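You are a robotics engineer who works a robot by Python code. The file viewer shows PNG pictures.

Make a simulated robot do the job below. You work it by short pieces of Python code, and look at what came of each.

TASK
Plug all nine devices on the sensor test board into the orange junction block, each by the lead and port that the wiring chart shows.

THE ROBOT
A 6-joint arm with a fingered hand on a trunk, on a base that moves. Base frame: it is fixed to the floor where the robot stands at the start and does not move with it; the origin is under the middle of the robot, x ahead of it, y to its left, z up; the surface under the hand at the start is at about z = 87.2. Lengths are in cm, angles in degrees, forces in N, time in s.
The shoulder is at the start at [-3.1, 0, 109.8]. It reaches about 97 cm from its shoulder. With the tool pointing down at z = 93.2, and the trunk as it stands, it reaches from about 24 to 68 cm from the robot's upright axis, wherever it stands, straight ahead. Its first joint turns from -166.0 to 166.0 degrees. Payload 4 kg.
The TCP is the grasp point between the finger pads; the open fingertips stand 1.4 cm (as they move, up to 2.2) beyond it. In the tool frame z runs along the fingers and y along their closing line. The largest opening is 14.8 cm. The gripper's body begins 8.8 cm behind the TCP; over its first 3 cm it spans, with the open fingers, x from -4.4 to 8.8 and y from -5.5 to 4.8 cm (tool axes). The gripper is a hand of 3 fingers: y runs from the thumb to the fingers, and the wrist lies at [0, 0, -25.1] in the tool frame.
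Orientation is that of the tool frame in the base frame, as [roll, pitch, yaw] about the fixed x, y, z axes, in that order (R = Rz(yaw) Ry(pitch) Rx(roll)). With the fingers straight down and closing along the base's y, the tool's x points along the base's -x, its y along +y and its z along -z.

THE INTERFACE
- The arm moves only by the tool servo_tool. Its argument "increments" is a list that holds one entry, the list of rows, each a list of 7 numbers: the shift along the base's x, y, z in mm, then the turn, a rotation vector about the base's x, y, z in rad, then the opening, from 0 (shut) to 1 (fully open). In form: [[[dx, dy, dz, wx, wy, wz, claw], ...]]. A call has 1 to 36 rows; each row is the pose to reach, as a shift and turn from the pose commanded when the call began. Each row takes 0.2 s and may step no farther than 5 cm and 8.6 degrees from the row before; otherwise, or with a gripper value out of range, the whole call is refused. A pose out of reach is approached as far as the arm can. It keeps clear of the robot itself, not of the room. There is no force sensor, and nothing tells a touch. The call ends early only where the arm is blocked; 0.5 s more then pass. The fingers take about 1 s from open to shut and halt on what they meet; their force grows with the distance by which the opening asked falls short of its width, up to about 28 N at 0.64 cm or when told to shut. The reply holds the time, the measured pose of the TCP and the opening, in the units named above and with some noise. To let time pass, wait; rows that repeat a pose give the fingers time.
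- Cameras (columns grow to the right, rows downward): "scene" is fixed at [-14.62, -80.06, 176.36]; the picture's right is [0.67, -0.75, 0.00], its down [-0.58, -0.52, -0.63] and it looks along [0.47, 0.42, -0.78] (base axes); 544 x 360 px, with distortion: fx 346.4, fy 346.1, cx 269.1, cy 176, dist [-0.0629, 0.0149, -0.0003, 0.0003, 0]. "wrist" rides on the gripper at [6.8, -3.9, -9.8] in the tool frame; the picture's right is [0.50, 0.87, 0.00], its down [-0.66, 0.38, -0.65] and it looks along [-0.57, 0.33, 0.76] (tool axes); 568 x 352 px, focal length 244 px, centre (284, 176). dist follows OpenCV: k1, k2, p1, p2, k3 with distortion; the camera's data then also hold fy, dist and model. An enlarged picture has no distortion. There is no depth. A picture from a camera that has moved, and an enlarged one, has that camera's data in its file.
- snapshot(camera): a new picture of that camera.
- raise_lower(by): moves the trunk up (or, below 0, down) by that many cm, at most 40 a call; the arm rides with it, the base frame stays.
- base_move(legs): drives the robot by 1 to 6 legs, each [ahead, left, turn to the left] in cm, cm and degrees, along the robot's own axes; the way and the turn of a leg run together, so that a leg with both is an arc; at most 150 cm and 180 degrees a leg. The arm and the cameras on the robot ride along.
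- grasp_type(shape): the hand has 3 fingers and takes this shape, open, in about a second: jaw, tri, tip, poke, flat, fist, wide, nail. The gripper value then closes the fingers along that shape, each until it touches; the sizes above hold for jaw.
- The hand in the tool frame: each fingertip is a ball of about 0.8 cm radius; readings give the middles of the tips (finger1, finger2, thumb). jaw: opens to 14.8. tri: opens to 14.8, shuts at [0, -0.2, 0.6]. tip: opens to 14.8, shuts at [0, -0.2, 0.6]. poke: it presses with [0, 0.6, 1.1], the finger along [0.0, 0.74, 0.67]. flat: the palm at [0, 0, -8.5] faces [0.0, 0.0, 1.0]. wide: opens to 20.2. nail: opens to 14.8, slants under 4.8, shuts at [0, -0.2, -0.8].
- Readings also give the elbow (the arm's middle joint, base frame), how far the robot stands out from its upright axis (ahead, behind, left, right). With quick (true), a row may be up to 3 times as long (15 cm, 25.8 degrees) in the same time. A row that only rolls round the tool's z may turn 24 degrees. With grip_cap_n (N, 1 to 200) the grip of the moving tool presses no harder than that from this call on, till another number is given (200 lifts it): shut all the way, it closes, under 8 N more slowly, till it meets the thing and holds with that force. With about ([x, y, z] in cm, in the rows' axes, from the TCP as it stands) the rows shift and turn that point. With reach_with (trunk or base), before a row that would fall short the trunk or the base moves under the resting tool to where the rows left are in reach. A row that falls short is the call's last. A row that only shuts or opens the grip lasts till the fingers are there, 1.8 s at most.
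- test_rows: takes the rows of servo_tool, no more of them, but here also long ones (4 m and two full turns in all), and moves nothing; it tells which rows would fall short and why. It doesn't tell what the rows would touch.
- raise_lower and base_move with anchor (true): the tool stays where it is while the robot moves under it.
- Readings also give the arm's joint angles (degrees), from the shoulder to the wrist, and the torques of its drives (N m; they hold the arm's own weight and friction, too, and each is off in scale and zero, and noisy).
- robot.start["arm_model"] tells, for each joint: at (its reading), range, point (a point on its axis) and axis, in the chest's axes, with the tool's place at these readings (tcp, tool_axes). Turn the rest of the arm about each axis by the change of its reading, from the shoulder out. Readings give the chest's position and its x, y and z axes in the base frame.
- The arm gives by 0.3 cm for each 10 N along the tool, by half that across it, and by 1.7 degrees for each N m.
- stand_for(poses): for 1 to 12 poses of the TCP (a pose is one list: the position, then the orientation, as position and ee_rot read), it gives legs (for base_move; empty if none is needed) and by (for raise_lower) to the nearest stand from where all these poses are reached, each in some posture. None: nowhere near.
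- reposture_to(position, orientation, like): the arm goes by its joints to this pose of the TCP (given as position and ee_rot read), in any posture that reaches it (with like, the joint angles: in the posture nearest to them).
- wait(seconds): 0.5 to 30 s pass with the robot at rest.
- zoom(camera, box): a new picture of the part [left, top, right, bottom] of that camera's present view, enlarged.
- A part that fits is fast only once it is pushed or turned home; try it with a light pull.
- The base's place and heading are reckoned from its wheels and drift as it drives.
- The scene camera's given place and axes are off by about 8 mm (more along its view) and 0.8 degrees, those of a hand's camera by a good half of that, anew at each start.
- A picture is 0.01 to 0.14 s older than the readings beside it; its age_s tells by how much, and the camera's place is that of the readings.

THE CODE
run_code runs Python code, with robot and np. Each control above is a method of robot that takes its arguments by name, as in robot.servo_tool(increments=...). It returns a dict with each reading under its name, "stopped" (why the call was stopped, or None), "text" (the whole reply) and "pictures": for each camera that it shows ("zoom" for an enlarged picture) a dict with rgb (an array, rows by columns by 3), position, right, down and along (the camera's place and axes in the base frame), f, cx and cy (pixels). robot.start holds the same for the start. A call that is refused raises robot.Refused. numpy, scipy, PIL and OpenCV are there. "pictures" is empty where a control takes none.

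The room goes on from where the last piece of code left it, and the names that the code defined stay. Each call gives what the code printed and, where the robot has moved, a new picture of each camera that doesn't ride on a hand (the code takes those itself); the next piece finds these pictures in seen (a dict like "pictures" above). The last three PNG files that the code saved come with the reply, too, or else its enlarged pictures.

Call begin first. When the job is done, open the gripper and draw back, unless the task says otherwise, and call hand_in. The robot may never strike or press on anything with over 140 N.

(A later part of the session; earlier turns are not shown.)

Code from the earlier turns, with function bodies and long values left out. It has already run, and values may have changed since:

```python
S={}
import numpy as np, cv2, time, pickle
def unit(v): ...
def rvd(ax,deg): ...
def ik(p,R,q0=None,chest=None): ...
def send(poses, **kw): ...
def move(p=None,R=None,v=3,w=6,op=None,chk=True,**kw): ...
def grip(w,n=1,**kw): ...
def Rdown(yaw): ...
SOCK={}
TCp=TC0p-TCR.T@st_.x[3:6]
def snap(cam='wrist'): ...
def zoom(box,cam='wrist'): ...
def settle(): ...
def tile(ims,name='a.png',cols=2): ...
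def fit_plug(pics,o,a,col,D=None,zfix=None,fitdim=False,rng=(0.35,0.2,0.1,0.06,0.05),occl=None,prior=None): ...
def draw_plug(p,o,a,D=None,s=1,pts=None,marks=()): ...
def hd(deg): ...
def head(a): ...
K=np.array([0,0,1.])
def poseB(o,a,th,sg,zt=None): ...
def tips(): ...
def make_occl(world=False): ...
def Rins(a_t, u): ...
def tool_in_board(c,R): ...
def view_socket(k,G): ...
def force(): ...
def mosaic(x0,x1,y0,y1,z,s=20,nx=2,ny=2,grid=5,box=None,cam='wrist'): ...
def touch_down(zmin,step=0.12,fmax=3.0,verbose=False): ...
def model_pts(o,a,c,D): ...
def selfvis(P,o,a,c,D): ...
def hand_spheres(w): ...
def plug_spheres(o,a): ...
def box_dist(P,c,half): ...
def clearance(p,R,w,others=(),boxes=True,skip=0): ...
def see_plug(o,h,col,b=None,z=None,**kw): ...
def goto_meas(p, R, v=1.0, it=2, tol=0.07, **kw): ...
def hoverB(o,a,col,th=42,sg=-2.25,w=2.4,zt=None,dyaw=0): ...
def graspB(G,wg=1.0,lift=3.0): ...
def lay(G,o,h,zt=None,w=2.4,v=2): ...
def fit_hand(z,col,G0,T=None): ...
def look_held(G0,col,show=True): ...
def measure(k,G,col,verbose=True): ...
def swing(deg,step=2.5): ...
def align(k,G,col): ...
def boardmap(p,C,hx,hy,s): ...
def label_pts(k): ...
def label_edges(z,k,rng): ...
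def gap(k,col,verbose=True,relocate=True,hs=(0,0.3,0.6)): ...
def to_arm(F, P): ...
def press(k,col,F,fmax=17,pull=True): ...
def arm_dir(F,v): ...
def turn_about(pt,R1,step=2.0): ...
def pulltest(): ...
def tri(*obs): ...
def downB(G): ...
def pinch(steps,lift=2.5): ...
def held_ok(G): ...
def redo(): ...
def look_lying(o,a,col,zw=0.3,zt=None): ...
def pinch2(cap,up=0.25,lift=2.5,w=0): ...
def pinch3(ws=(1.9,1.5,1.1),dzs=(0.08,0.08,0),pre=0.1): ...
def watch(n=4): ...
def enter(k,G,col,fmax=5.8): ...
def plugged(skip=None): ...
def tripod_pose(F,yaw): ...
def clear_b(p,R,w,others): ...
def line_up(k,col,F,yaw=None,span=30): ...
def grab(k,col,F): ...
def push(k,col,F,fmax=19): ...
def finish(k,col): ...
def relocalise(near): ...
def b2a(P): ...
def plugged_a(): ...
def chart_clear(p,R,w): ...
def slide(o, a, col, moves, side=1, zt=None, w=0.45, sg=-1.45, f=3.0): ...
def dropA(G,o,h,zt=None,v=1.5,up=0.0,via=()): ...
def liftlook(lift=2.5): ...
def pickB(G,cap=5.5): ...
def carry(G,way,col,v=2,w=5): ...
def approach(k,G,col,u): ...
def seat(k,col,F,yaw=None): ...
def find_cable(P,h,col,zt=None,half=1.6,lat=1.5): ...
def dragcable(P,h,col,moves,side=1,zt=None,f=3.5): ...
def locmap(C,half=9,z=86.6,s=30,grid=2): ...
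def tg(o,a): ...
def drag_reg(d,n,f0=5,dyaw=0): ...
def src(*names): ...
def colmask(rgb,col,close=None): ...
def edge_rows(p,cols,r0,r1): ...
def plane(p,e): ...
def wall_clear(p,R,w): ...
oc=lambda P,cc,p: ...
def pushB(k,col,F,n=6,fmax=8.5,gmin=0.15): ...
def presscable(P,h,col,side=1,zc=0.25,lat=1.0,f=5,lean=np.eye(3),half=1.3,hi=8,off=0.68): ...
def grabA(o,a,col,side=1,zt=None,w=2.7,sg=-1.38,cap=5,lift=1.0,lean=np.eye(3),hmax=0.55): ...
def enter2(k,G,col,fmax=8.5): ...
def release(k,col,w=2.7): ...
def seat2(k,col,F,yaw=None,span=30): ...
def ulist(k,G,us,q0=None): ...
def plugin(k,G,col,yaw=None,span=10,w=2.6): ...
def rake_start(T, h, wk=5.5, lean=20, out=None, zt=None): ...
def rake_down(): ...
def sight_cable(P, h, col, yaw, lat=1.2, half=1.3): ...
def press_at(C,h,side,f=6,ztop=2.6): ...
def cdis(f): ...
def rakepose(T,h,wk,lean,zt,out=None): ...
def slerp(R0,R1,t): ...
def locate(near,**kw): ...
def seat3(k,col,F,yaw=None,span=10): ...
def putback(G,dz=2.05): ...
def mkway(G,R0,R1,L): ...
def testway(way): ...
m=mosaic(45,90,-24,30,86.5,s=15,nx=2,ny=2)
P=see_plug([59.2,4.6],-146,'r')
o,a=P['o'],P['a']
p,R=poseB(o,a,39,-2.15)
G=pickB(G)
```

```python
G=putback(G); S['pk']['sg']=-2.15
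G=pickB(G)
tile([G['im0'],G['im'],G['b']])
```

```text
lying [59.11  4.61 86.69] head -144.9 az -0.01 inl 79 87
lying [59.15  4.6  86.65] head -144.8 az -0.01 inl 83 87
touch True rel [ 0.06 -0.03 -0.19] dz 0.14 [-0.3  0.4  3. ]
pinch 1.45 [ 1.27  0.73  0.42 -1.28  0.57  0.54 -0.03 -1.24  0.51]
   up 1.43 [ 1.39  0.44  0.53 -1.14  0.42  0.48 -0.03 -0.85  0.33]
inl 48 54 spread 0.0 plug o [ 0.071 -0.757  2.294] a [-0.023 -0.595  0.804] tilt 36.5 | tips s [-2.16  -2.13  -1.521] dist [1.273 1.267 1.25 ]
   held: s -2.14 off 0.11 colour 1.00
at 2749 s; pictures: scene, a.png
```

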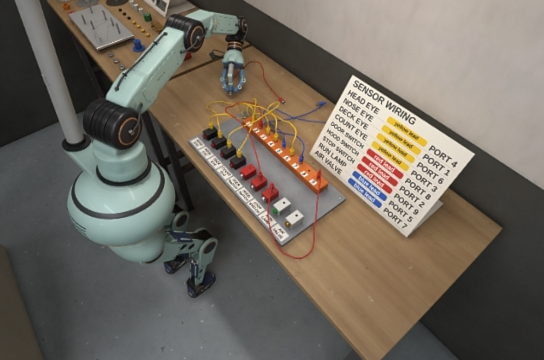

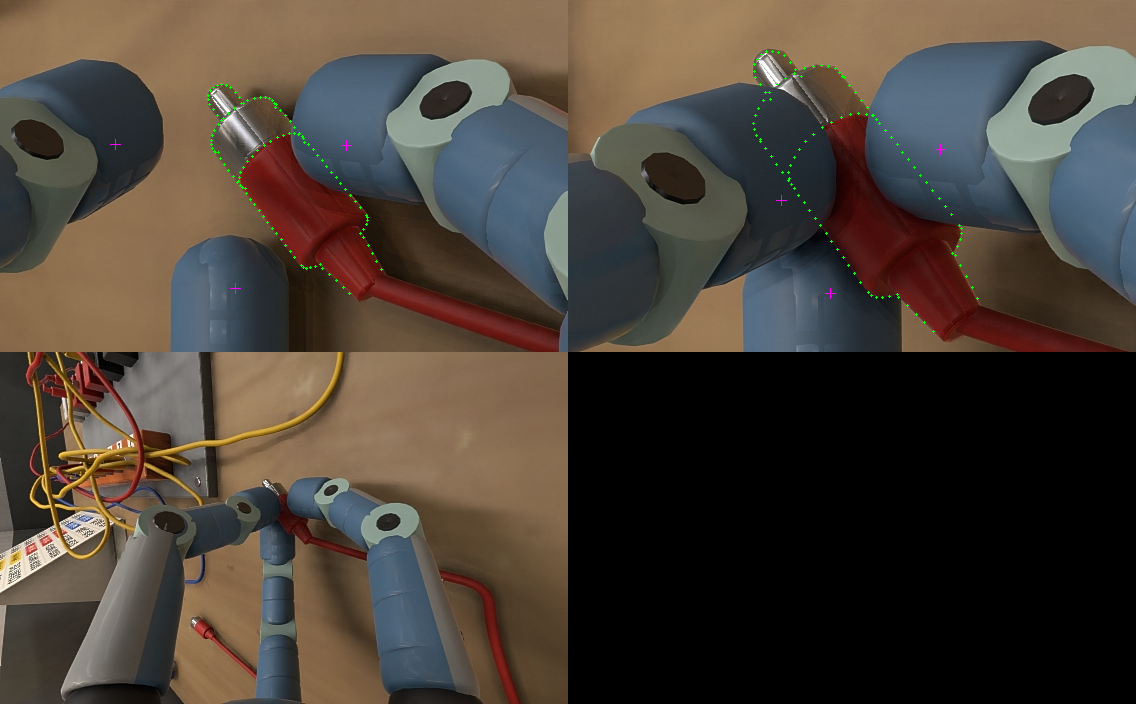

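```python
src('grip')
def tl(s): print('%-8s'%s,S['r']['grip_width'],tips().ravel())
G=putback(G); S['pk']['sg']=-2.15
Gl=downB(G)
move(S['cp']+[0,0,0.12],None); grip(1.1,2,grip_cap_n=3); tl('pinch')
move(S['cp']+[0,0,0.6],None,v=0.3); tl('lift')
settle(); tl('settle')
```

```text
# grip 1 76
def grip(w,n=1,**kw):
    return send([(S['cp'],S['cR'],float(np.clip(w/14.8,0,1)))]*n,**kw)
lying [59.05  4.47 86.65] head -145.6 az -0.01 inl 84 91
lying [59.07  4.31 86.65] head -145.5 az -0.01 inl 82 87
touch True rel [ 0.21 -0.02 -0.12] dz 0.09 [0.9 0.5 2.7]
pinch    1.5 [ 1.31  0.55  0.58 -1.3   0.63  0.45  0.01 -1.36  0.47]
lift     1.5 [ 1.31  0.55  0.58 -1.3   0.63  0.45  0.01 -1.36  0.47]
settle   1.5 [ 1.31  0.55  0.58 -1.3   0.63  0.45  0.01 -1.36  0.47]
at 2765 s; pictures: scene, 6299_zoom.png, 6305_zoom.png
```

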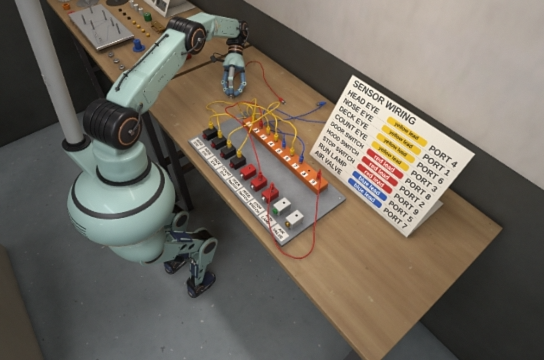

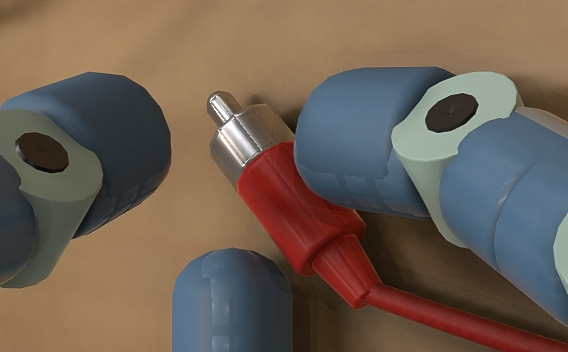

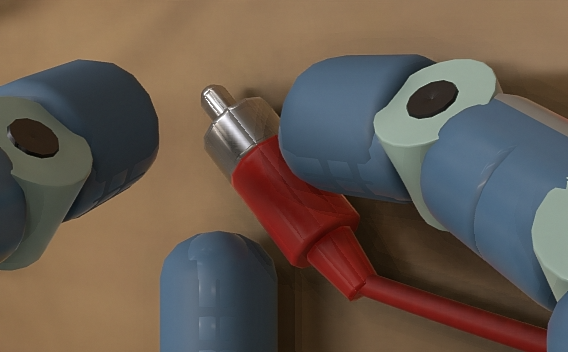

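```python
b0=zoom([220,100,350,220])
grip(1.1,1,grip_cap_n=5.5); tl('cap'); b1=zoom([220,100,350,220])
move(S['cp']+[0,0,0.8],None,v=0.6); tl('lift'); settle(); tl('settle'); b2=zoom([220,100,350,220])
tile([b0,b1,b2])
```

```text
cap      1.36 [ 1.34  0.55  0.53 -1.31  0.46  0.51  0.08 -1.04  0.4 ]
lift     1.35 [ 1.34  0.55  0.53 -1.31  0.46  0.51  0.08 -1.04  0.4 ]
settle   1.35 [ 1.34  0.55  0.53 -1.31  0.46  0.51  0.08 -1.04  0.4 ]
at 2767 s; pictures: scene, a.png
```

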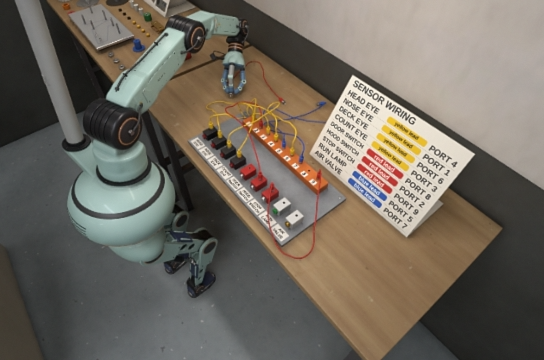

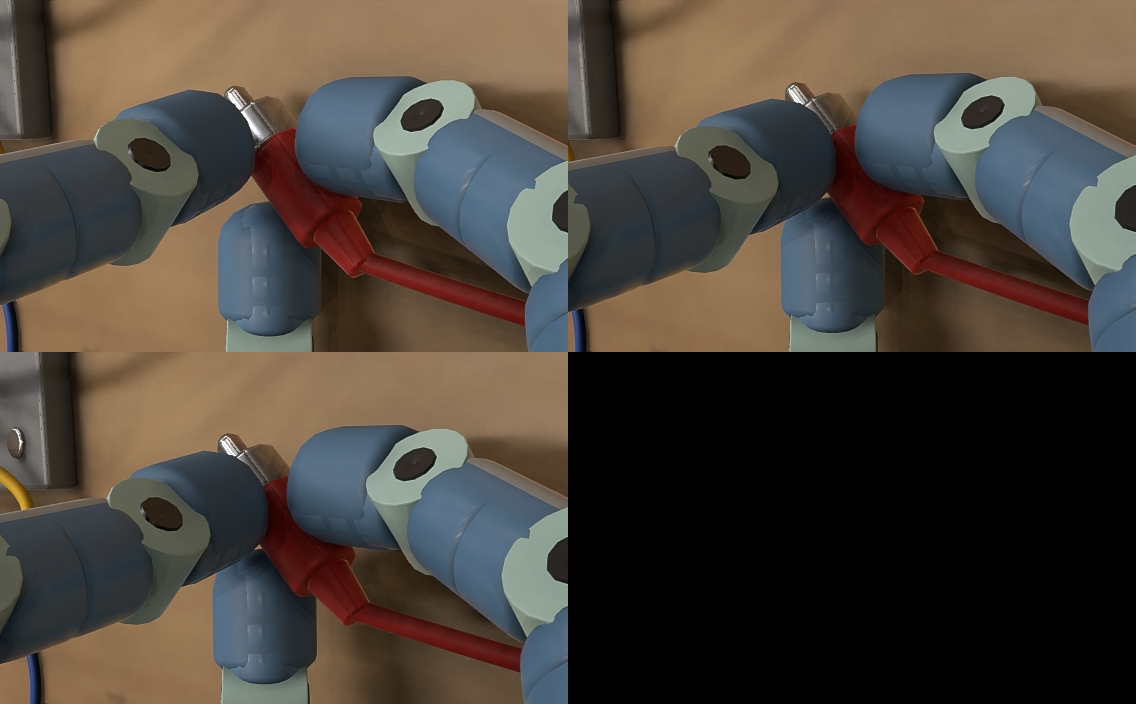

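```python
def pickB2(G,up=0.26,cap=5.5,w=1.1):
    Gl=downB(G)
    if Gl['dz']>0.3: tile([Gl['im'],snap()]); raise RuntimeError('resting high')
    move(S['cp']+[0,0,up],None); grip(w,2,grip_cap_n=3); tl('pinch')
    move(S['cp']+[0,0,0.5],None,v=0.3); grip(w,1,grip_cap_n=cap)
    G=liftlook(1.5); G['im0']=Gl['im']
    if not G['ok']: tile([Gl['im'],G['im'],G['b']]); raise RuntimeError('pinch failed')
    return G
G=liftlook(0.7)
G=putback(G); G=pickB2(G,up=0.3)
tile([G['im0'],G['im'],G['b']])
```

```text
up 1.35 [ 1.34  0.55  0.53 -1.31  0.46  0.51  0.08 -1.04  0.4 ]
inl 51 53 spread 0.0 plug o [-0.006 -0.695  2.381] a [-0.009 -0.611  0.791] tilt 37.7 | tips s [-2.238 -2.175 -1.357] dist [1.334 1.344 1.487]
   held: s -2.21 off 0.19 colour 1.00
lying [59.06  4.39 86.69] head -147.2 az -0.01 inl 82 87
lying [59.16  4.42 86.66] head -147.1 az -0.01 inl 84 88
touch True rel [-0.04 -0.08 -0.04] dz 0.09 [ 0.3 -0.1  2.8]
pinch    1.51 [ 1.33  0.58  0.67 -1.35  0.65  0.45  0.06 -1.24  0.45]
   up 1.5 [ 1.18  0.37  0.51 -1.17  0.39  0.5   0.   -1.07  0.31]
inl 43 50 spread 0.01 plug o [ 0.01  -0.519  2.362] a [ 0.002 -0.618  0.786] tilt 38.2 | tips s [-2.002 -2.028 -1.273] dist [1.255 1.254 1.701]
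   held: s -2.02 off 0.44 colour 1.00
at 2782 s; pictures: scene, a.png
```

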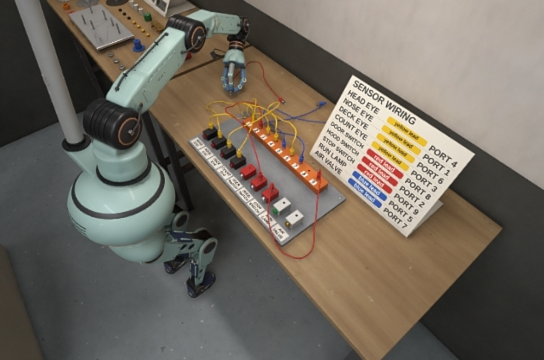

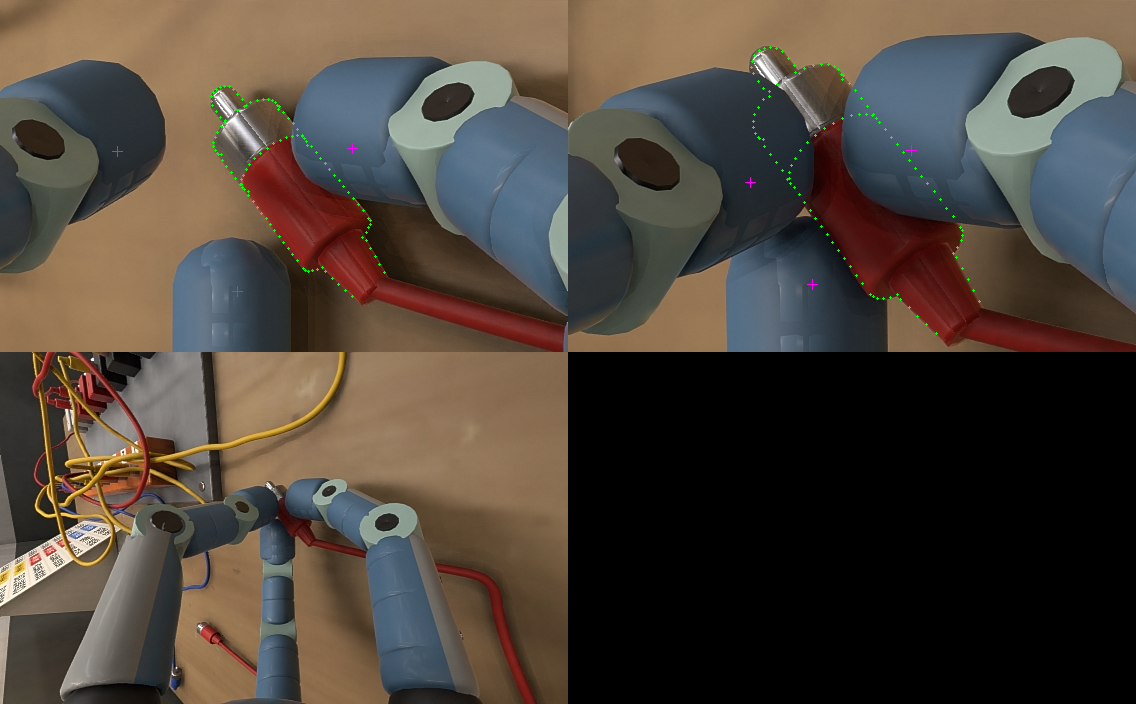

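```python
u=-145; R0=S['cR'].copy(); R1=Rins(G['a'],u); D=b2a(SOCK['D5'])
way=mkway(G,R0,R1,[((57,2,100),0.25),((51,-10,107),0.45),((44,-22,106),0.68),((37.5,-28,102),0.9),(D+[0,0,7],1)])
t=testway(way+mkway(G,R0,R1,[(D+[0,0,0.3],1)]))
ims=[]
if 'short' not in t:
    for wp in way[:3]:
        G=carry(G,[wp],'r'); ims.append(zoom([185,45,345,165],'scene'))
    tile(ims+[G['b']])
```

```text
every row is in reach
fingertips at the last pose, as now bent (base frame): [[33.9, -27.2, 92.4], [35.3, -29.2, 92.4], [33.6, -28.9, 91.7]]
  tilt 40 45 50   held: s -1.98 off 0.43 colour 1.00
  tilt 40 43 49   held: s -1.98 off 0.44 colour 1.00
  tilt 41 47 49   held: s -1.98 off 0.45 colour 1.00
at 2790 s; pictures: scene, a.png
```

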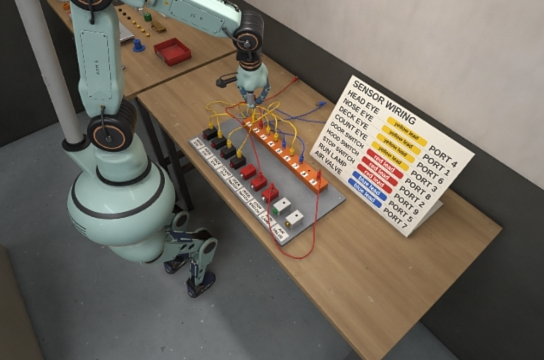

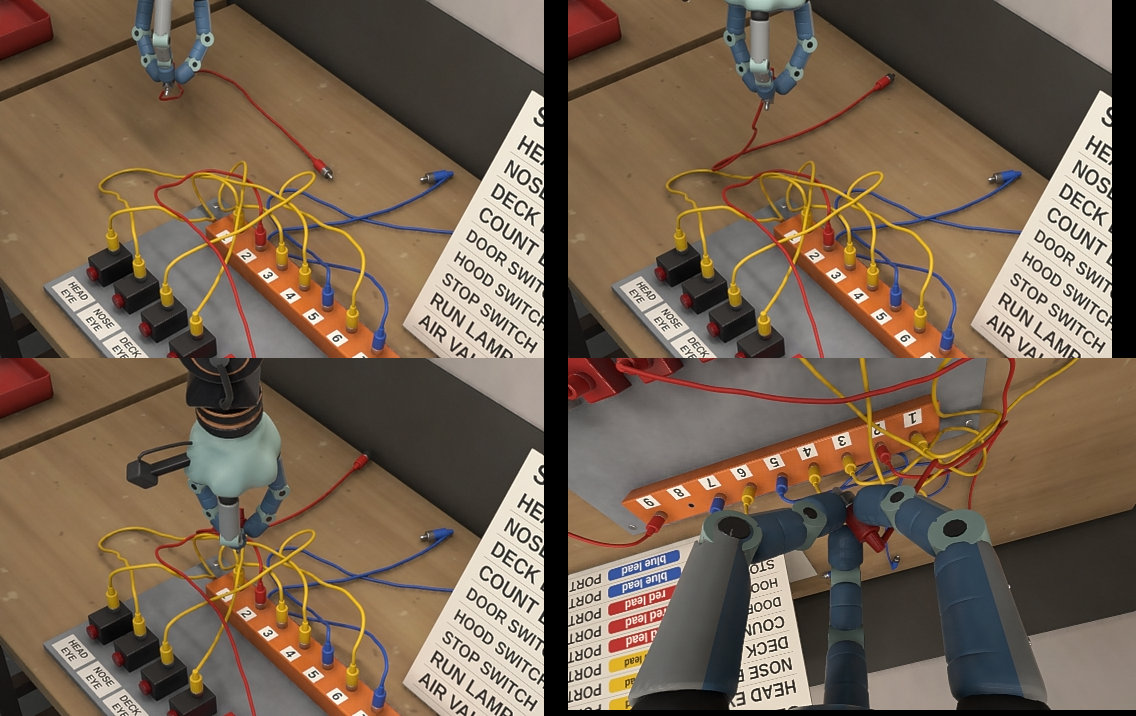

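```python
ims=[]
for wp in way[3:]:
    G=carry(G,[wp],'r'); ims.append(zoom([185,45,345,165],'scene'))
tile(ims+[G['im'],G['b']])
```

```text
tilt 41 49 50   held: s -1.99 off 0.46 colour 1.00
  tilt 42 46 48   held: s -1.99 off 0.48 colour 1.00
at 2796 s; pictures: scene, a.png
```

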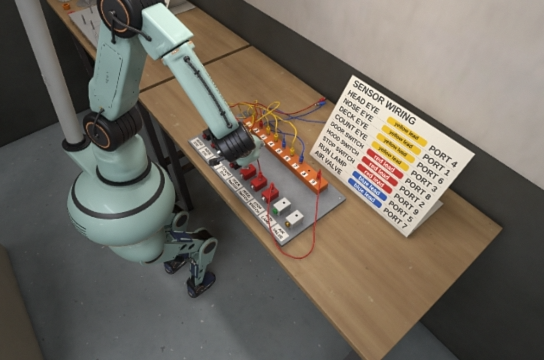

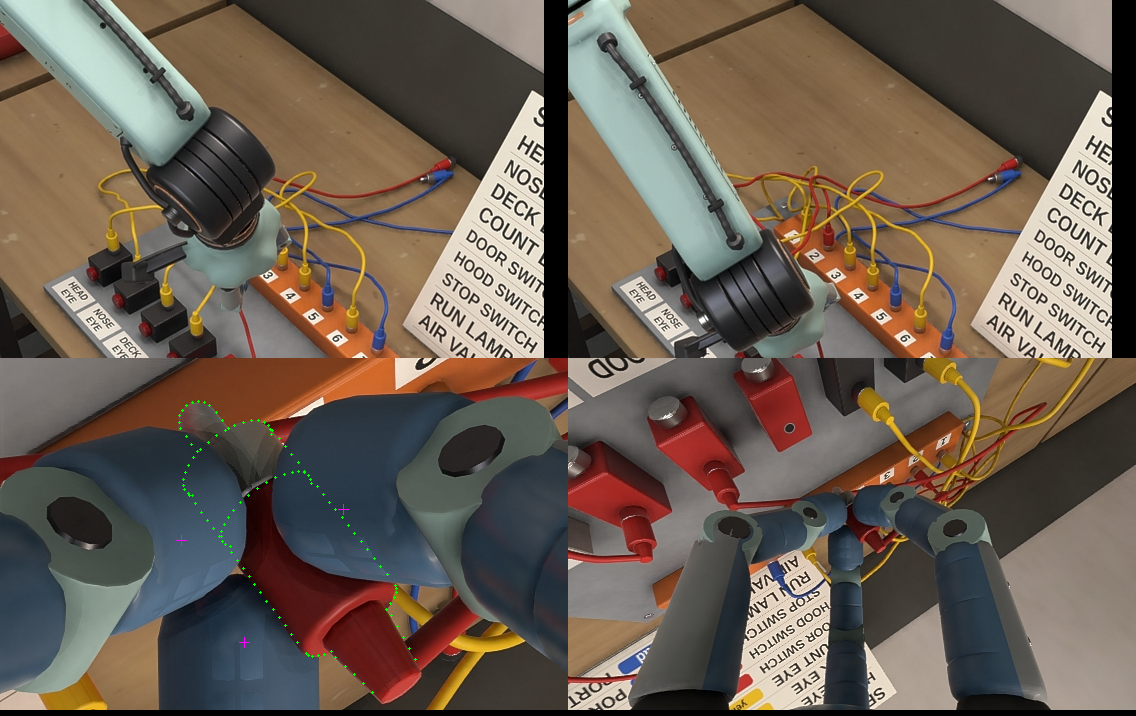

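```python
G=approach('D5',G,'r',u)
F=enter2('D5',G,'r',fmax=10.5)
print(F['ok'],F['gap'],F['a'],force())
```

```text
rings ['D5'] labels ['D6', 'P3', 'P7'] 49 rot [ 0.03 -0.05 -0.07] shift [-0.02  0.02 -0.08] res 0.4
inl 45 47 spread 0.01 plug o [ 0.047 -0.555  2.33 ] a [ 0.022 -0.652  0.758] tilt 40.7 | tips s [-2.086 -2.029 -1.195] dist [1.268 1.266 1.708]
  seat [0.235 0.05  3.   ] tip [0.247 0.051 2.25 ] axis [ 0.016  0.002 -1.   ]
rings ['D5', 'P8'] labels ['D6', 'P6', 'P3'] 35 rot [ 0.03 -0.05 -0.01] shift [-0.04  0.02  0.04] res 0.4
inl 48 49 spread 0.0 plug o [ 0.036 -0.565  2.33 ] a [ 0.016 -0.652  0.758] tilt 40.7 | tips s [-2.098 -2.03  -1.203] dist [1.264 1.263 1.7  ]
  seat [-0.002  0.024  2.048] tip [0.003 0.023 1.298] axis [ 0.007 -0.001 -1.   ]
rings ['D5', 'P8'] labels ['D6', 'P6', 'P7'] 59 rot [ 0.04 -0.11 -0.03] shift [-0.02 -0.02 -0.02] res 0.5
inl 48 48 spread 0.0 plug o [ 0.024 -0.626  2.35 ] a [ 0.013 -0.667  0.745] tilt 41.8 | tips s [-2.034 -2.071 -1.341] dist [1.253 1.261 1.635]
  seat [-0.013  0.074  1.26 ] tip [-0.02   0.062  0.51 ] axis [-0.008 -0.016 -1.   ]
   held: s -2.05 off 0.47 colour 1.00
start [-0.02  0.06] 1.26
   [-0.   -0.14] 0.62 [0.9 0.2 0.1]
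   [-0.03 -0.1 ] 0.62 [-0.   0.   2.5]
   [ 0.   -0.12] 0.5 [ 0.3 -0.4  2.9]
   [-0.08 -0.12] 0.39 [ 0.2 -0.4  5.1]
   [-0.02 -0.02] 0.37 [-0.3 -0.6  6. ]
rings ['P8'] labels ['D6', 'P6', 'P7'] 21 rot [-0.1  -0.16 -0.07] shift [-0.05  0.05  0.06] res 0.2
gap D5 [-0.01  0.04  0.62] axis [ 0.01 -0.04 -1.  ] inl 30 35 [(0.3, 16), (0.62, 30), (0.61, 30), (0.89, 20)]
[-0.6 -0.2  3.3] gap 0.75 [ 0.08 -0.07] 25 tipz [2.3  2.33 1.51] s 1.57 w 1.37
[-0.9  0.4  3.3] gap 0.63 [-0.04 -0.06] 25 tipz [2.23 2.26 1.44] s 1.61 w 1.37
[0.2 0.4 3.8] gap 0.90 [ 0.09 -0.05] 30 tipz [2.18 2.14 1.32] s 1.26 w 1.33
True 0.9015991333100999 [ 0.093 -0.047 -0.995] [0.164 0.422 3.842]
at 2805 s; pictures: scene, a.png
```

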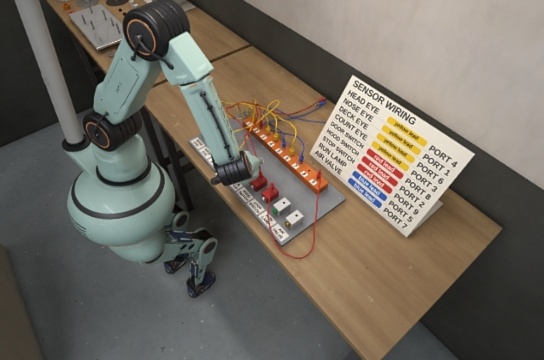

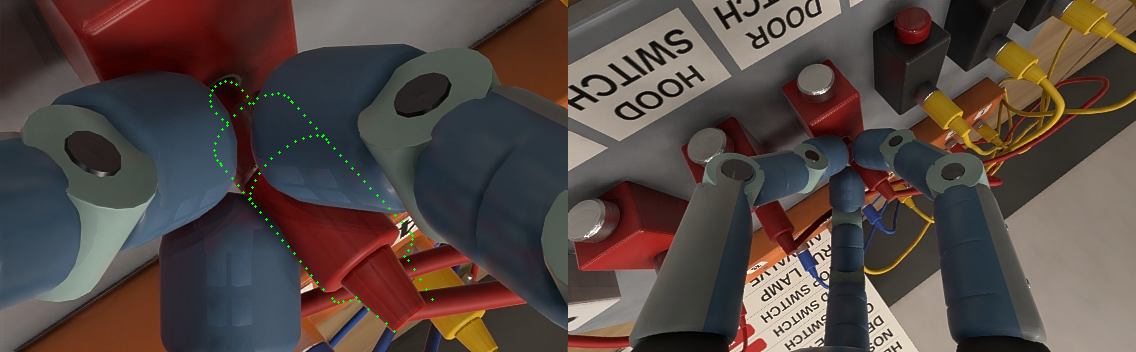

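```python
tl('now'); print(force())
F=gap('D5','r',hs=(0.45,0.6,0.75))
z=zoom([235,95,345,215])
tile([F['im'],z])
```

```text
now      1.33 [ 1.06  0.57  0.41 -1.06  0.45  0.42  0.02 -0.95  0.26]
[0.164 0.422 3.842]
rings ['P8'] labels ['D5', 'D6', 'P7', 'P2'] 57 rot [ 0.03 -0.27 -0.01] shift [-0.02 -0.01  0.06] res 0.2
gap D5 [-0.09  0.06  0.9 ] axis [ 0.09 -0.05 -1.  ] inl 29 39 [(0.61, 23), (0.9, 29), (0.9, 27), (0.61, 25), (0.82, 21)]
at 2805 s; pictures: a.png
```

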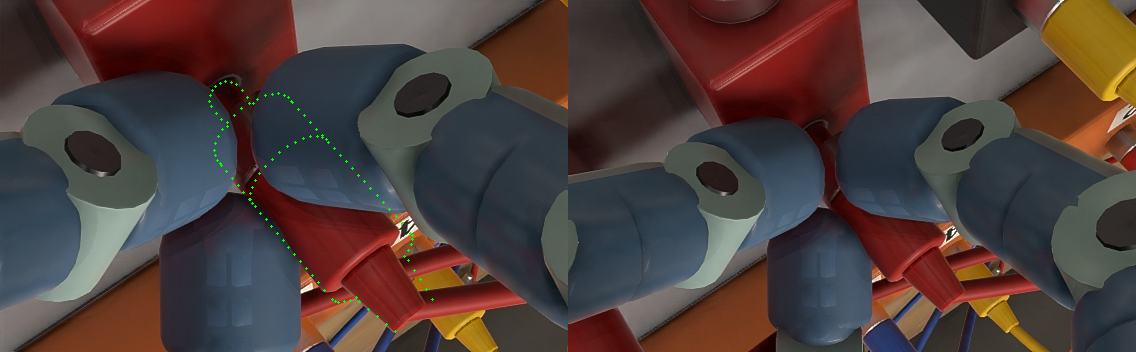

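```python
def gap2(k,col,starts,F):
    z=F['z']; tp,tR=F['tp'],F['tR']; oc0=make_occl(); oc=lambda P,cc,p: oc0((P-tp)@tR,TCp,p)|(P[:,2]<SOCK[k][2]-.02)
    def pr(o,a):
        x=o+a*((SOCK[k][2]-0.15-o[2])/a[2])-SOCK[k]; return [x[0]*2,x[1]*2,0,0,0]
    rs=[fit_plug([z],SOCK[k]-h*a,a,col,occl=oc,prior=pr,rng=(0.2,0.12,0.08,0.05,0.04)) for h,a in starts]
    rs.sort(key=lambda r:-r['nin'])
    for r in rs[:6]: print(r['nin'],r['nall'],np.round(r['o']-SOCK[k],2),np.round(r['a'],2))
    return rs
st=[(h,-unit(K+np.tan(np.radians(t))*hd(d))) for h in(0.5,0.7) for t in(6,12,18) for d in(0,35,70)]
rs=gap2('D5','r',st,F); print(F['tp']+tips()@F['tR'].T-SOCK['D5'])
tile([draw_plug(F['z'],r['o'],r['a']) for r in rs[:2]]+[F['z']])
```

```text
28 38 [-0.13  0.06  0.93] [ 0.12 -0.05 -0.99]
26 35 [-0.15  0.06  0.94] [ 0.14 -0.05 -0.99]
26 34 [-0.16  0.06  0.94] [ 0.14 -0.05 -0.99]
24 28 [0.06 0.04 0.61] [-0.08 -0.04 -1.  ]
24 30 [0.06 0.04 0.61] [-0.08 -0.04 -1.  ]
24 30 [0.06 0.04 0.6 ] [-0.08 -0.04 -1.  ]
[[-0.913  0.57   2.181]
 [ 0.213 -1.231  2.139]
 [-1.346 -1.006  1.319]]
at 2805 s; pictures: a.png
```

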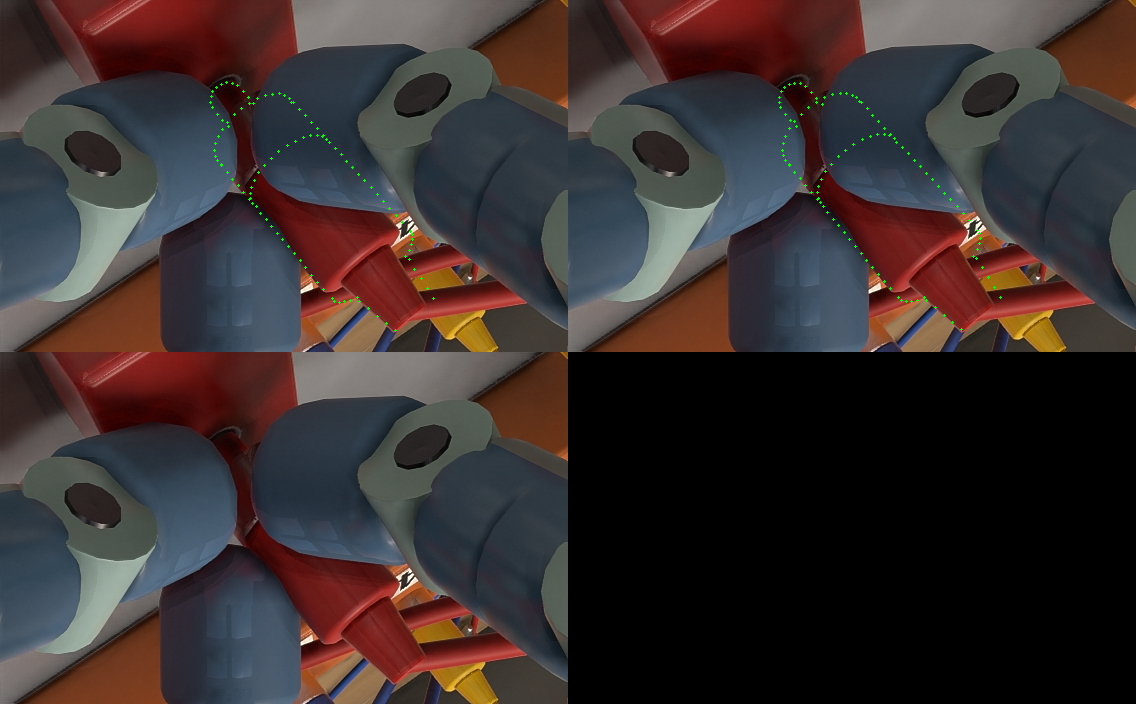

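```python
def quickgrab(k,col,F,o,a,yaw=None,w=2.15,n=6):
    Q=F['mR']@F['tR'].T; Rb0=F['tR']; y=head(Rb0[:,1]) if yaw is None else yaw; Rb1=Rdown(y)
    C=o-2.0*a; mt=np.array([0,0.4+0.25*w,0.6]); rows=[]
    for t in np.r_[0,np.linspace(0,1,n+1)]:
        Rb=slerp(Rb0,Rb1,t); th=np.arccos(-Rb[2,2]); mh=0.3+(0.4+0.25*w-0.3)*min(1,t*1.4)
        m=C+mh*hd(head(Rb[:,1])); m[2]=max(C[2],SOCK[k][2]+1.05+(1.2+0.75*w)*np.sin(th))
        rows.append((to_arm(F,m-Rb@mt),Q@Rb,w/14.8))
    rows[0]=(S['cp']+[0,0,0.15],S['cR'],w/14.8)
    rows+=[(rows[-1][0],rows[-1][1],1.7/14.8)]
    send(rows,grip_cap_n=16); grip(0,2,grip_cap_n=16); tl('grab')
    settle(); c,Rc=locate(k,verbose=False); tp,tR=tool_in_board(c,Rc)
    e=(tp+tR@tips().mean(0)-SOCK[k]); F=gap(k,col,relocate=False,hs=(0.3,0.65)); F['ctr']=e; print('   centre',np.round(e,2)); return F
r_=rs[3]
F=quickgrab('D5','r',F,r_['o'],unit(r_['a']+[0.03,0.02,0]))
tile([F['im'],snap()])
```

```text
grab     0.72 [ 1.14  0.73  0.55 -0.95  0.61  0.58  0.05 -1.16  0.59]
gap D5 [0.07 0.04 0.55] axis [-0.1  -0.06 -0.99] inl 34 38 [(0.31, 22), (0.32, 23), (0.53, 33), (0.55, 34)]
   centre [0.34 0.25 2.78]
at 2810 s; pictures: scene, a.png
```

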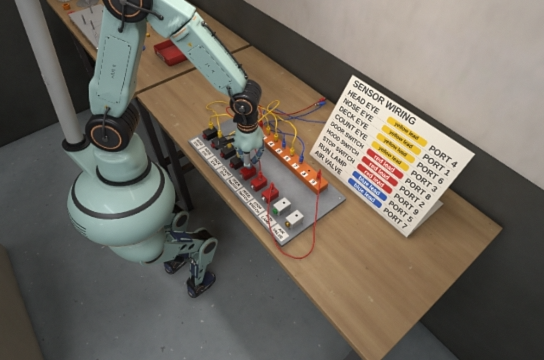

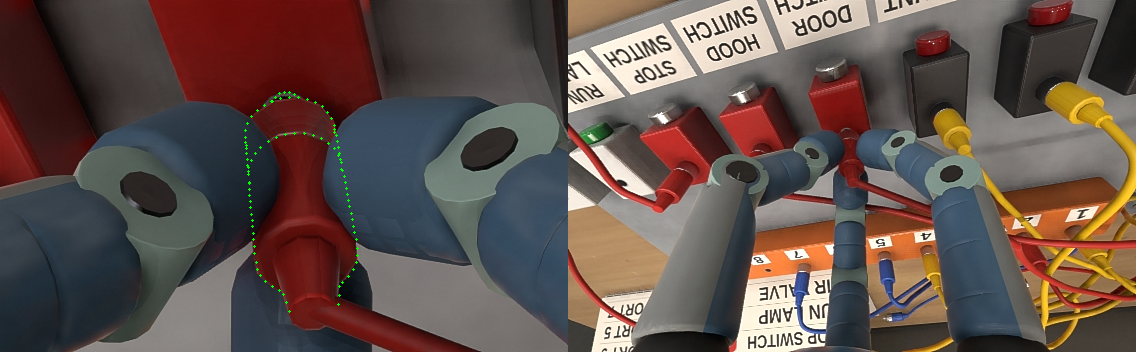

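```python
def recentre(k,col,F):
    e=0.6*F['ctr']+0.4*(F['o']-2.2*F['a']-SOCK[k]); e[2]=0
    if np.linalg.norm(e)>0.12: move(S['cp']-arm_dir(F,e),None,v=0.2)
    settle(); c,Rc=locate(k,verbose=False); tp,tR=tool_in_board(c,Rc)
    e=(tp+tR@tips().mean(0)-SOCK[k]); F=gap(k,col,relocate=False,hs=(0.3,0.65)); F['ctr']=e; print('   centre',np.round(e,2)); return F
F=recentre('D5','r',F); tl('now')
F['gap']=min(F['gap'],0.62); F=push('D5','r',F); tl('now'); F=finish('D5','r'); tile([F['im'],snap()])
```

```text
gap D5 [0.03 0.02 0.5 ] axis [-0.04 -0.03 -1.  ] inl 30 31 [(0.5, 29), (0.5, 30), (0.49, 30), (0.49, 29)]
   centre [0.18 0.17 2.73]
now      0.69 [ 1.14  0.73  0.55 -0.96  0.76  0.62 -0.03 -1.12  0.57]
push [(0.04, 5.4), (-0.01, 6.9), (0.19, 9.2), (0.45, 9.4), (0.58, 8.2), (0.6, 10.6), (0.58, 18.4), (0.74, 20.7)] [-0.1 -2.3 20.7] [-0.01 -0.1  -0.81]
rings ['D8', 'P8'] labels ['D5', 'D6', 'D7', 'P5', 'P4'] 117 rot [-0.05 -0.08 -0.05] shift [ 0.12  0.14 -0.01] res 0.4
gap D5 [-0.01  0.    0.07] axis [ 0.04 -0.02 -1.  ] inl 25 27 [(0.07, 25), (-0.03, 25), (0.9, 17), (0.11, 15), (0.08, 23)]
now      0.79 [ 1.01  0.64  0.46 -1.02  0.63  0.5  -0.03 -1.12  0.57]
pull True [(0.04, 14.0), (0.03, 8.9), (0.07, 2.6), (0.08, 0.1), (0.11, 0.4), (0.13, -2.1), (0.23, -4.5)]
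  back [ 1.4 -1.6  5.9] 0.14
rings ['D8', 'P8'] labels ['D5', 'D6', 'D7', 'P5', 'P4'] 130 rot [ 0.   -0.14  0.04] shift [0.02 0.05 0.09] res 0.4
gap D5 [-0.02 -0.    0.12] axis [ 0.08 -0.02 -1.  ] inl 82 88 [(0.12, 82), (0.12, 82)]
DONE D5
at 2821 s; pictures: scene, a.png
```

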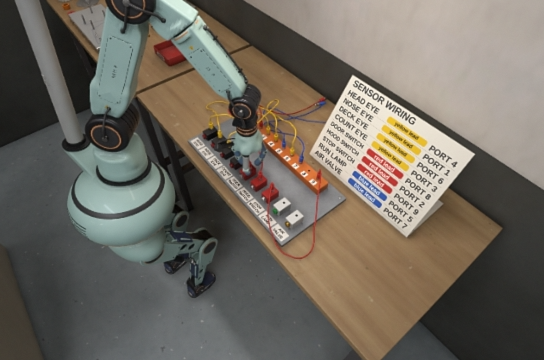

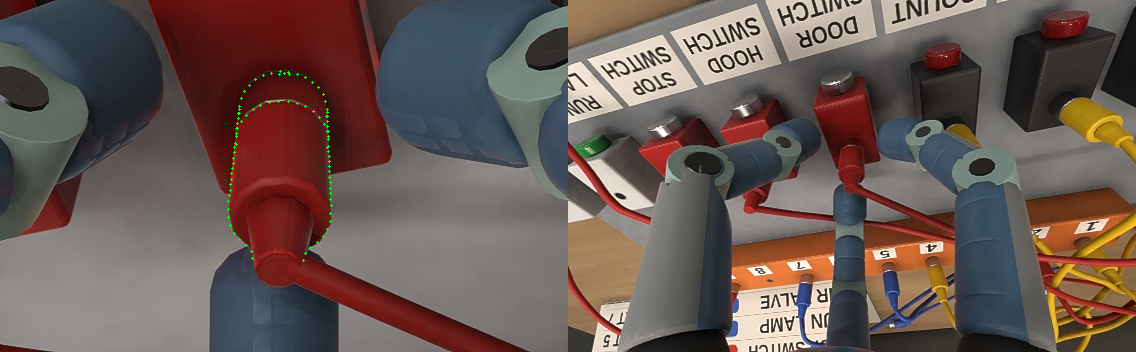

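```python
move(S['cp']+[0,0,14],None,v=1,op=4.5)
move([54,-14,120],rvd([0,1,0],-5)@Rdown(70),op=14.8); settle()
m=mosaic(42,92,-46,10,86.6,s=19,nx=2,ny=2); m.save('a.png')
```

```text
at 2827 s; pictures: scene, a.png
```

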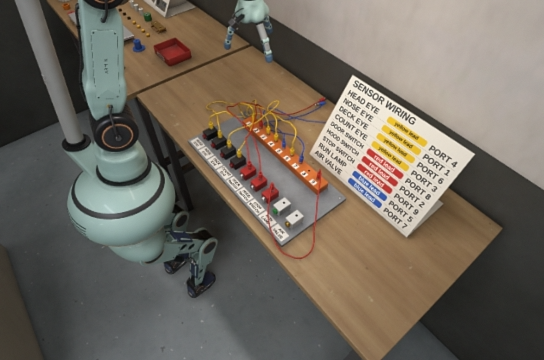

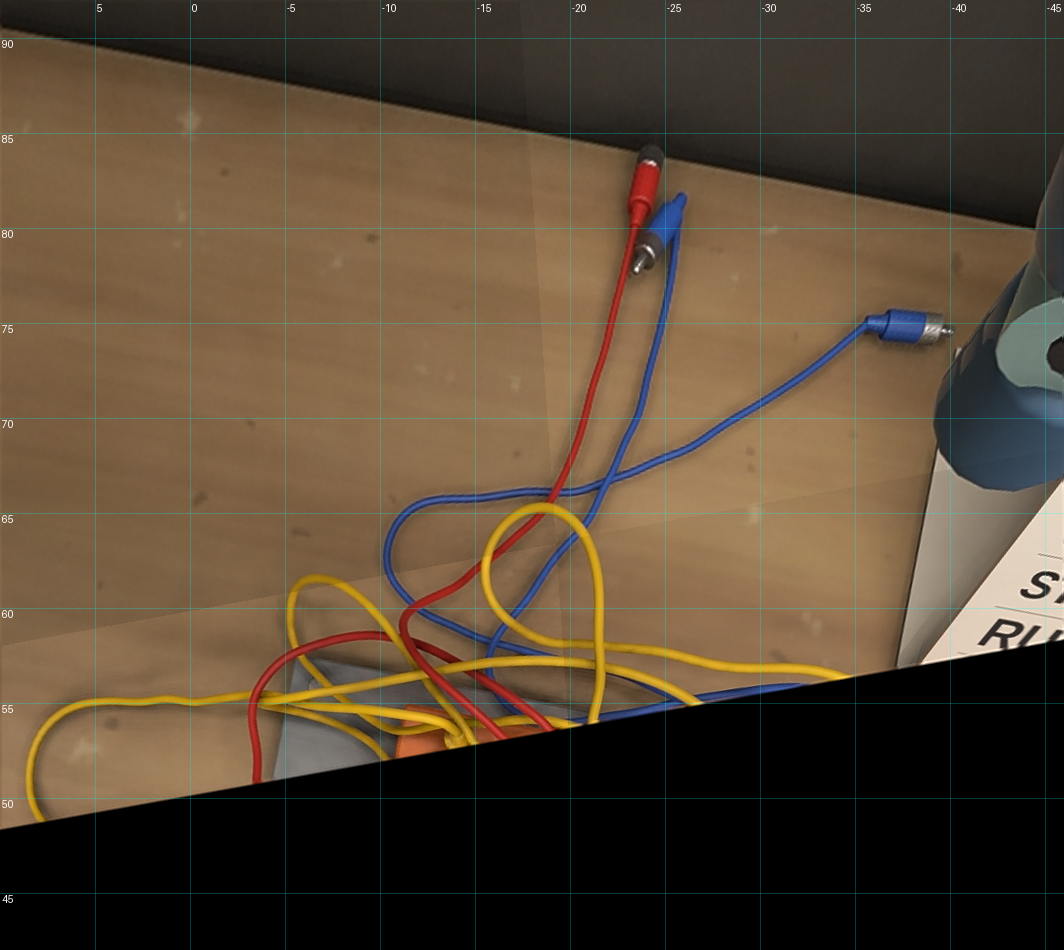

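```python
move([66,-16,112],Rdown(-20),v=2.5,op=5.5)
im=rake_start([71.2,-22.4],-85)
tile([im,snap()])
```

```text
clear {} chart 9.39 wall 9.04
at 2836 s; pictures: scene, a.png
```

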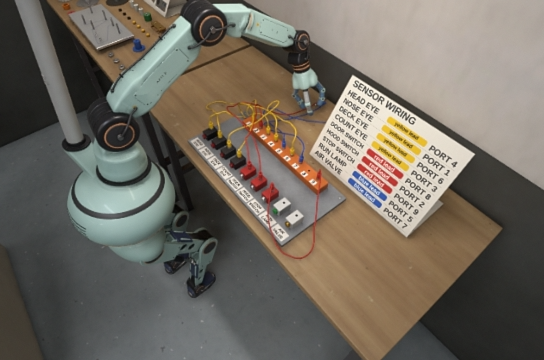

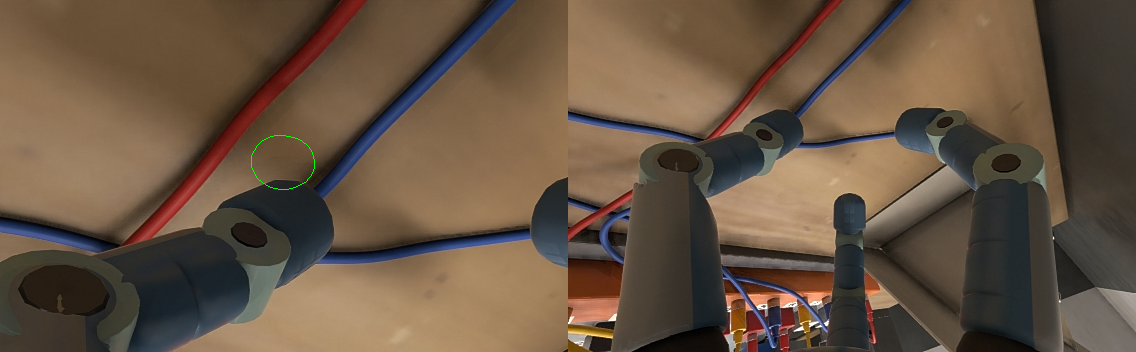

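```python
rake_down(); ims=[]
for d in([-1.5,7],[-0.8,7],[-0.5,6]):
    drag_reg(d,8,f0=2.5); ims.append(zoom([225,50,345,140],'scene'))
tile(ims+[snap()])
```

```text
True [0.167 0.019 0.002]
drag [ 69.89 -18.54  88.76] [ 1.1 -0.9  3.4]
drag [ 69.35 -11.48  88.82] [ 0.5 -0.4  2.5]
drag [68.8  -5.33 88.78] [ 0.6 -0.7  2.6]
at 2858 s; pictures: scene, a.png
```

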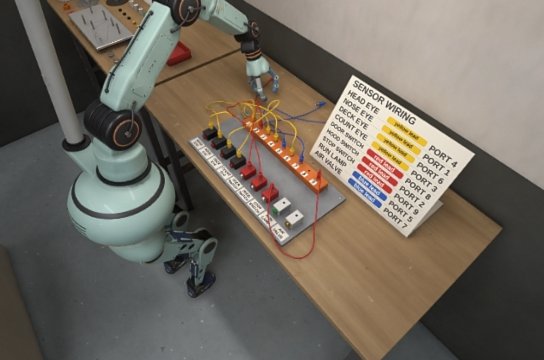

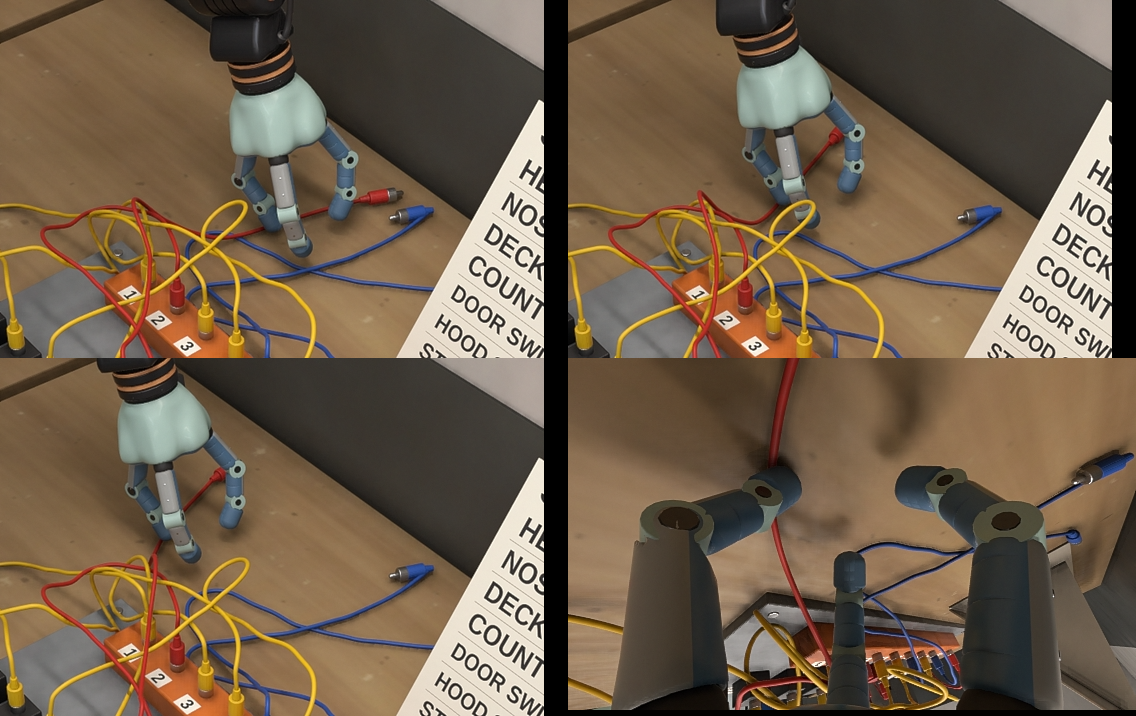

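```python
drag_reg([0,-1.2],3,f0=1.5)
move(S['cp']+[0,-0.5,2.5],None,v=0.6); move(S['cp']+[0,0,12],None,v=2)
move([62,-6,114],Rdown(60),op=14.8); settle()
m=mosaic(48,92,-34,16,86.6,s=17,nx=2,ny=2); m.save('a.png')
```

```text
drag [68.77 -6.61 88.75] [ 0.7 -0.8  2.1]
at 2869 s; pictures: scene, a.png
```

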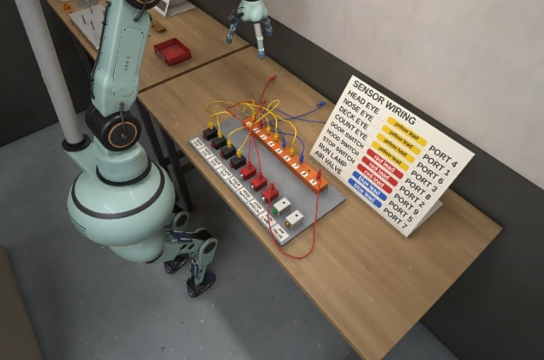

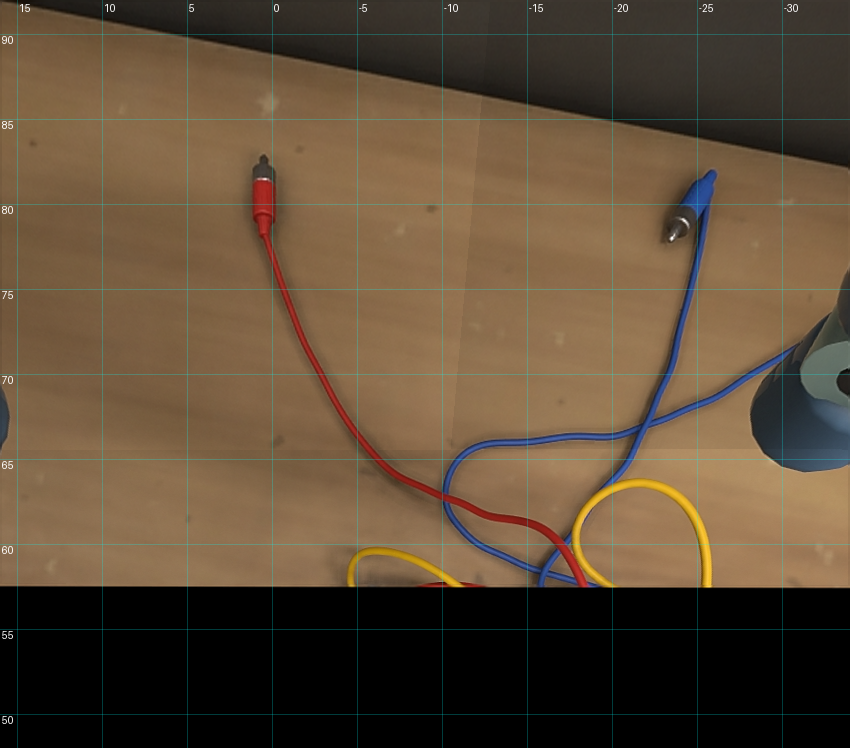

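```python
P=see_plug([82,0.5],0,'r'); o,a=P['o'],P['a']
for hh in(0,-25,-45,-60):
    p,R=poseB(o,hd(hh),39,-2.15); q,e=ik(p,R,[-10,50,0,70,-60,60,-60]); print(hh,np.round(q),round(e,2),'wall',wall_clear(p,R,2.4))
    testway([(p+[0,0,8],R),(p,R)])
ulist('P8',{'a':np.array([0,-0.65,0.76]),'o':np.array([0,-0.45,2.3])},[-130,-145,-160,-175,170,155,140])
```

```text
plug [81.84  0.5  86.67] head 0.0 inl 97 107
0 [  -4.   39.    0.  103. -164.   21.  -14.] 1.33 wall 10.21
would fall short: row 1, 2 (row 1: joint 4 at its end (1 is at the shoulder); short by 0.6 cm and 3.0 degrees; the last pose is in reach with the trunk moved by -10.0 cm; with reach_with the robot looks for a place from which the rows are in reach)
fingertips at the last pose, as now bent (base frame): [[77.8, -6.5, 84.3], [77.8, 7.7, 84.3], [85.5, 0.6, 93.9]]
-25 [ -12.   42.    0.   97. -114.   31.  -40.] 0.0 wall 10.2
every row is in reach
fingertips at the last pose, as now bent (base frame): [[75.1, -4.0, 84.3], [81.2, 8.8, 84.3], [85.2, -0.9, 93.9]]
-45 [-17.  48.   0.  83. -82.  45. -55.] 0.0 wall 10.15
every row is in reach
fingertips at the last pose, as now bent (base frame): [[74.0, -1.4, 84.3], [84.0, 8.6, 84.3], [84.5, -1.9, 93.9]]
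-60 [-19.  55.   0.  68. -67.  59. -61.] 0.0 wall 9.93
every row is in reach
fingertips at the last pose, as now bent (base frame): [[73.7, 0.7, 84.3], [86.0, 7.8, 84.3], [83.7, -2.4, 93.9]]
-130 plugs 0.35 blk 0.29 chart 7.64 q [  65.   49.    0.   74.   44.   80. -137.] 0.0
-145 plugs 0.87 blk 0.29 chart 8.33 q [  67.   44.    0.   86.   52.   69. -133.] 0.0
-160 plugs 0.54 blk 0.29 chart 8.6 q [  67.   38.    0.   98.   61.   59. -130.] 0.0
-175 plugs 0.54 blk 0.29 chart 8.88 q [  66.   33.    0.  108.   73.   49. -129.] 0.0
170 plugs 0.87 blk 0.29 chart 9.17 q [  64.   29.    0.  116.   87.   39. -129.] 0.0
155 plugs 0.57 blk 0.29 chart 8.9 q [  60.   25.    0.  122.  107.   30. -133.] 0.0
140 plugs 0.52 blk 0.29 chart 8.61 q [  54.   23.    0.  126.  134.   21. -143.] 0.0
at 2869 s; pictures: scene, 6607_zoom.png
```

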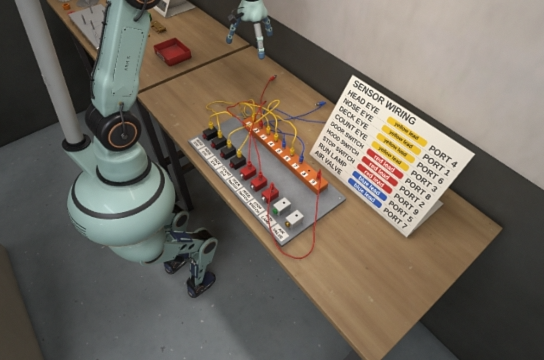

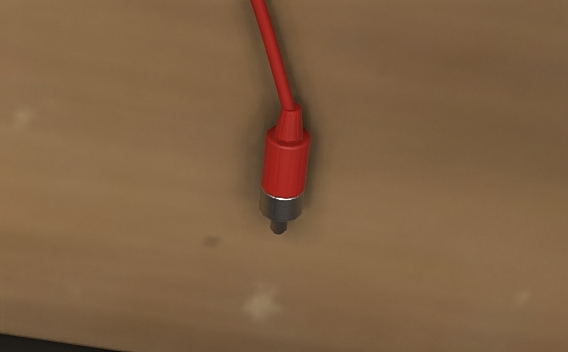

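```python
t=testway([(np.array([80.5,1,94]),Rdown(90)),(np.array([80.5,1,87.5]),Rdown(90))])
if 'short' not in t:
    move([76,1,100],Rdown(90),v=2,op=2.7)
    G=grabA(o,a,'r',side=1,w=2.6,lift=0.8)
    tile([G['im0'],G['im'],snap()])
```

```text
every row is in reach
fingertips at the last pose, as now bent (base frame): [[73.5, 5.2, 87.0], [87.7, 5.2, 86.9], [80.6, -7.1, 87.0]]
chart 33.44 wall 6.02
lying [81.99  0.46 86.54] head -0.1 az 0.0 inl 72 84
touch True [ 0.08 -0.09 -0.08]
grabA 1.93 [ 1.11  0.78  0.37 -1.33  0.95  0.55  0.01 -1.66  0.5 ]
inl 60 64 plug o [-1.334 -0.556  1.114] a [-0.999  0.024 -0.023] tilt 91.3 | tips s [-2.498 -0.04  -1.37 ] dist [1.491 1.382 1.191]
at 2883 s; pictures: scene, a.png
```

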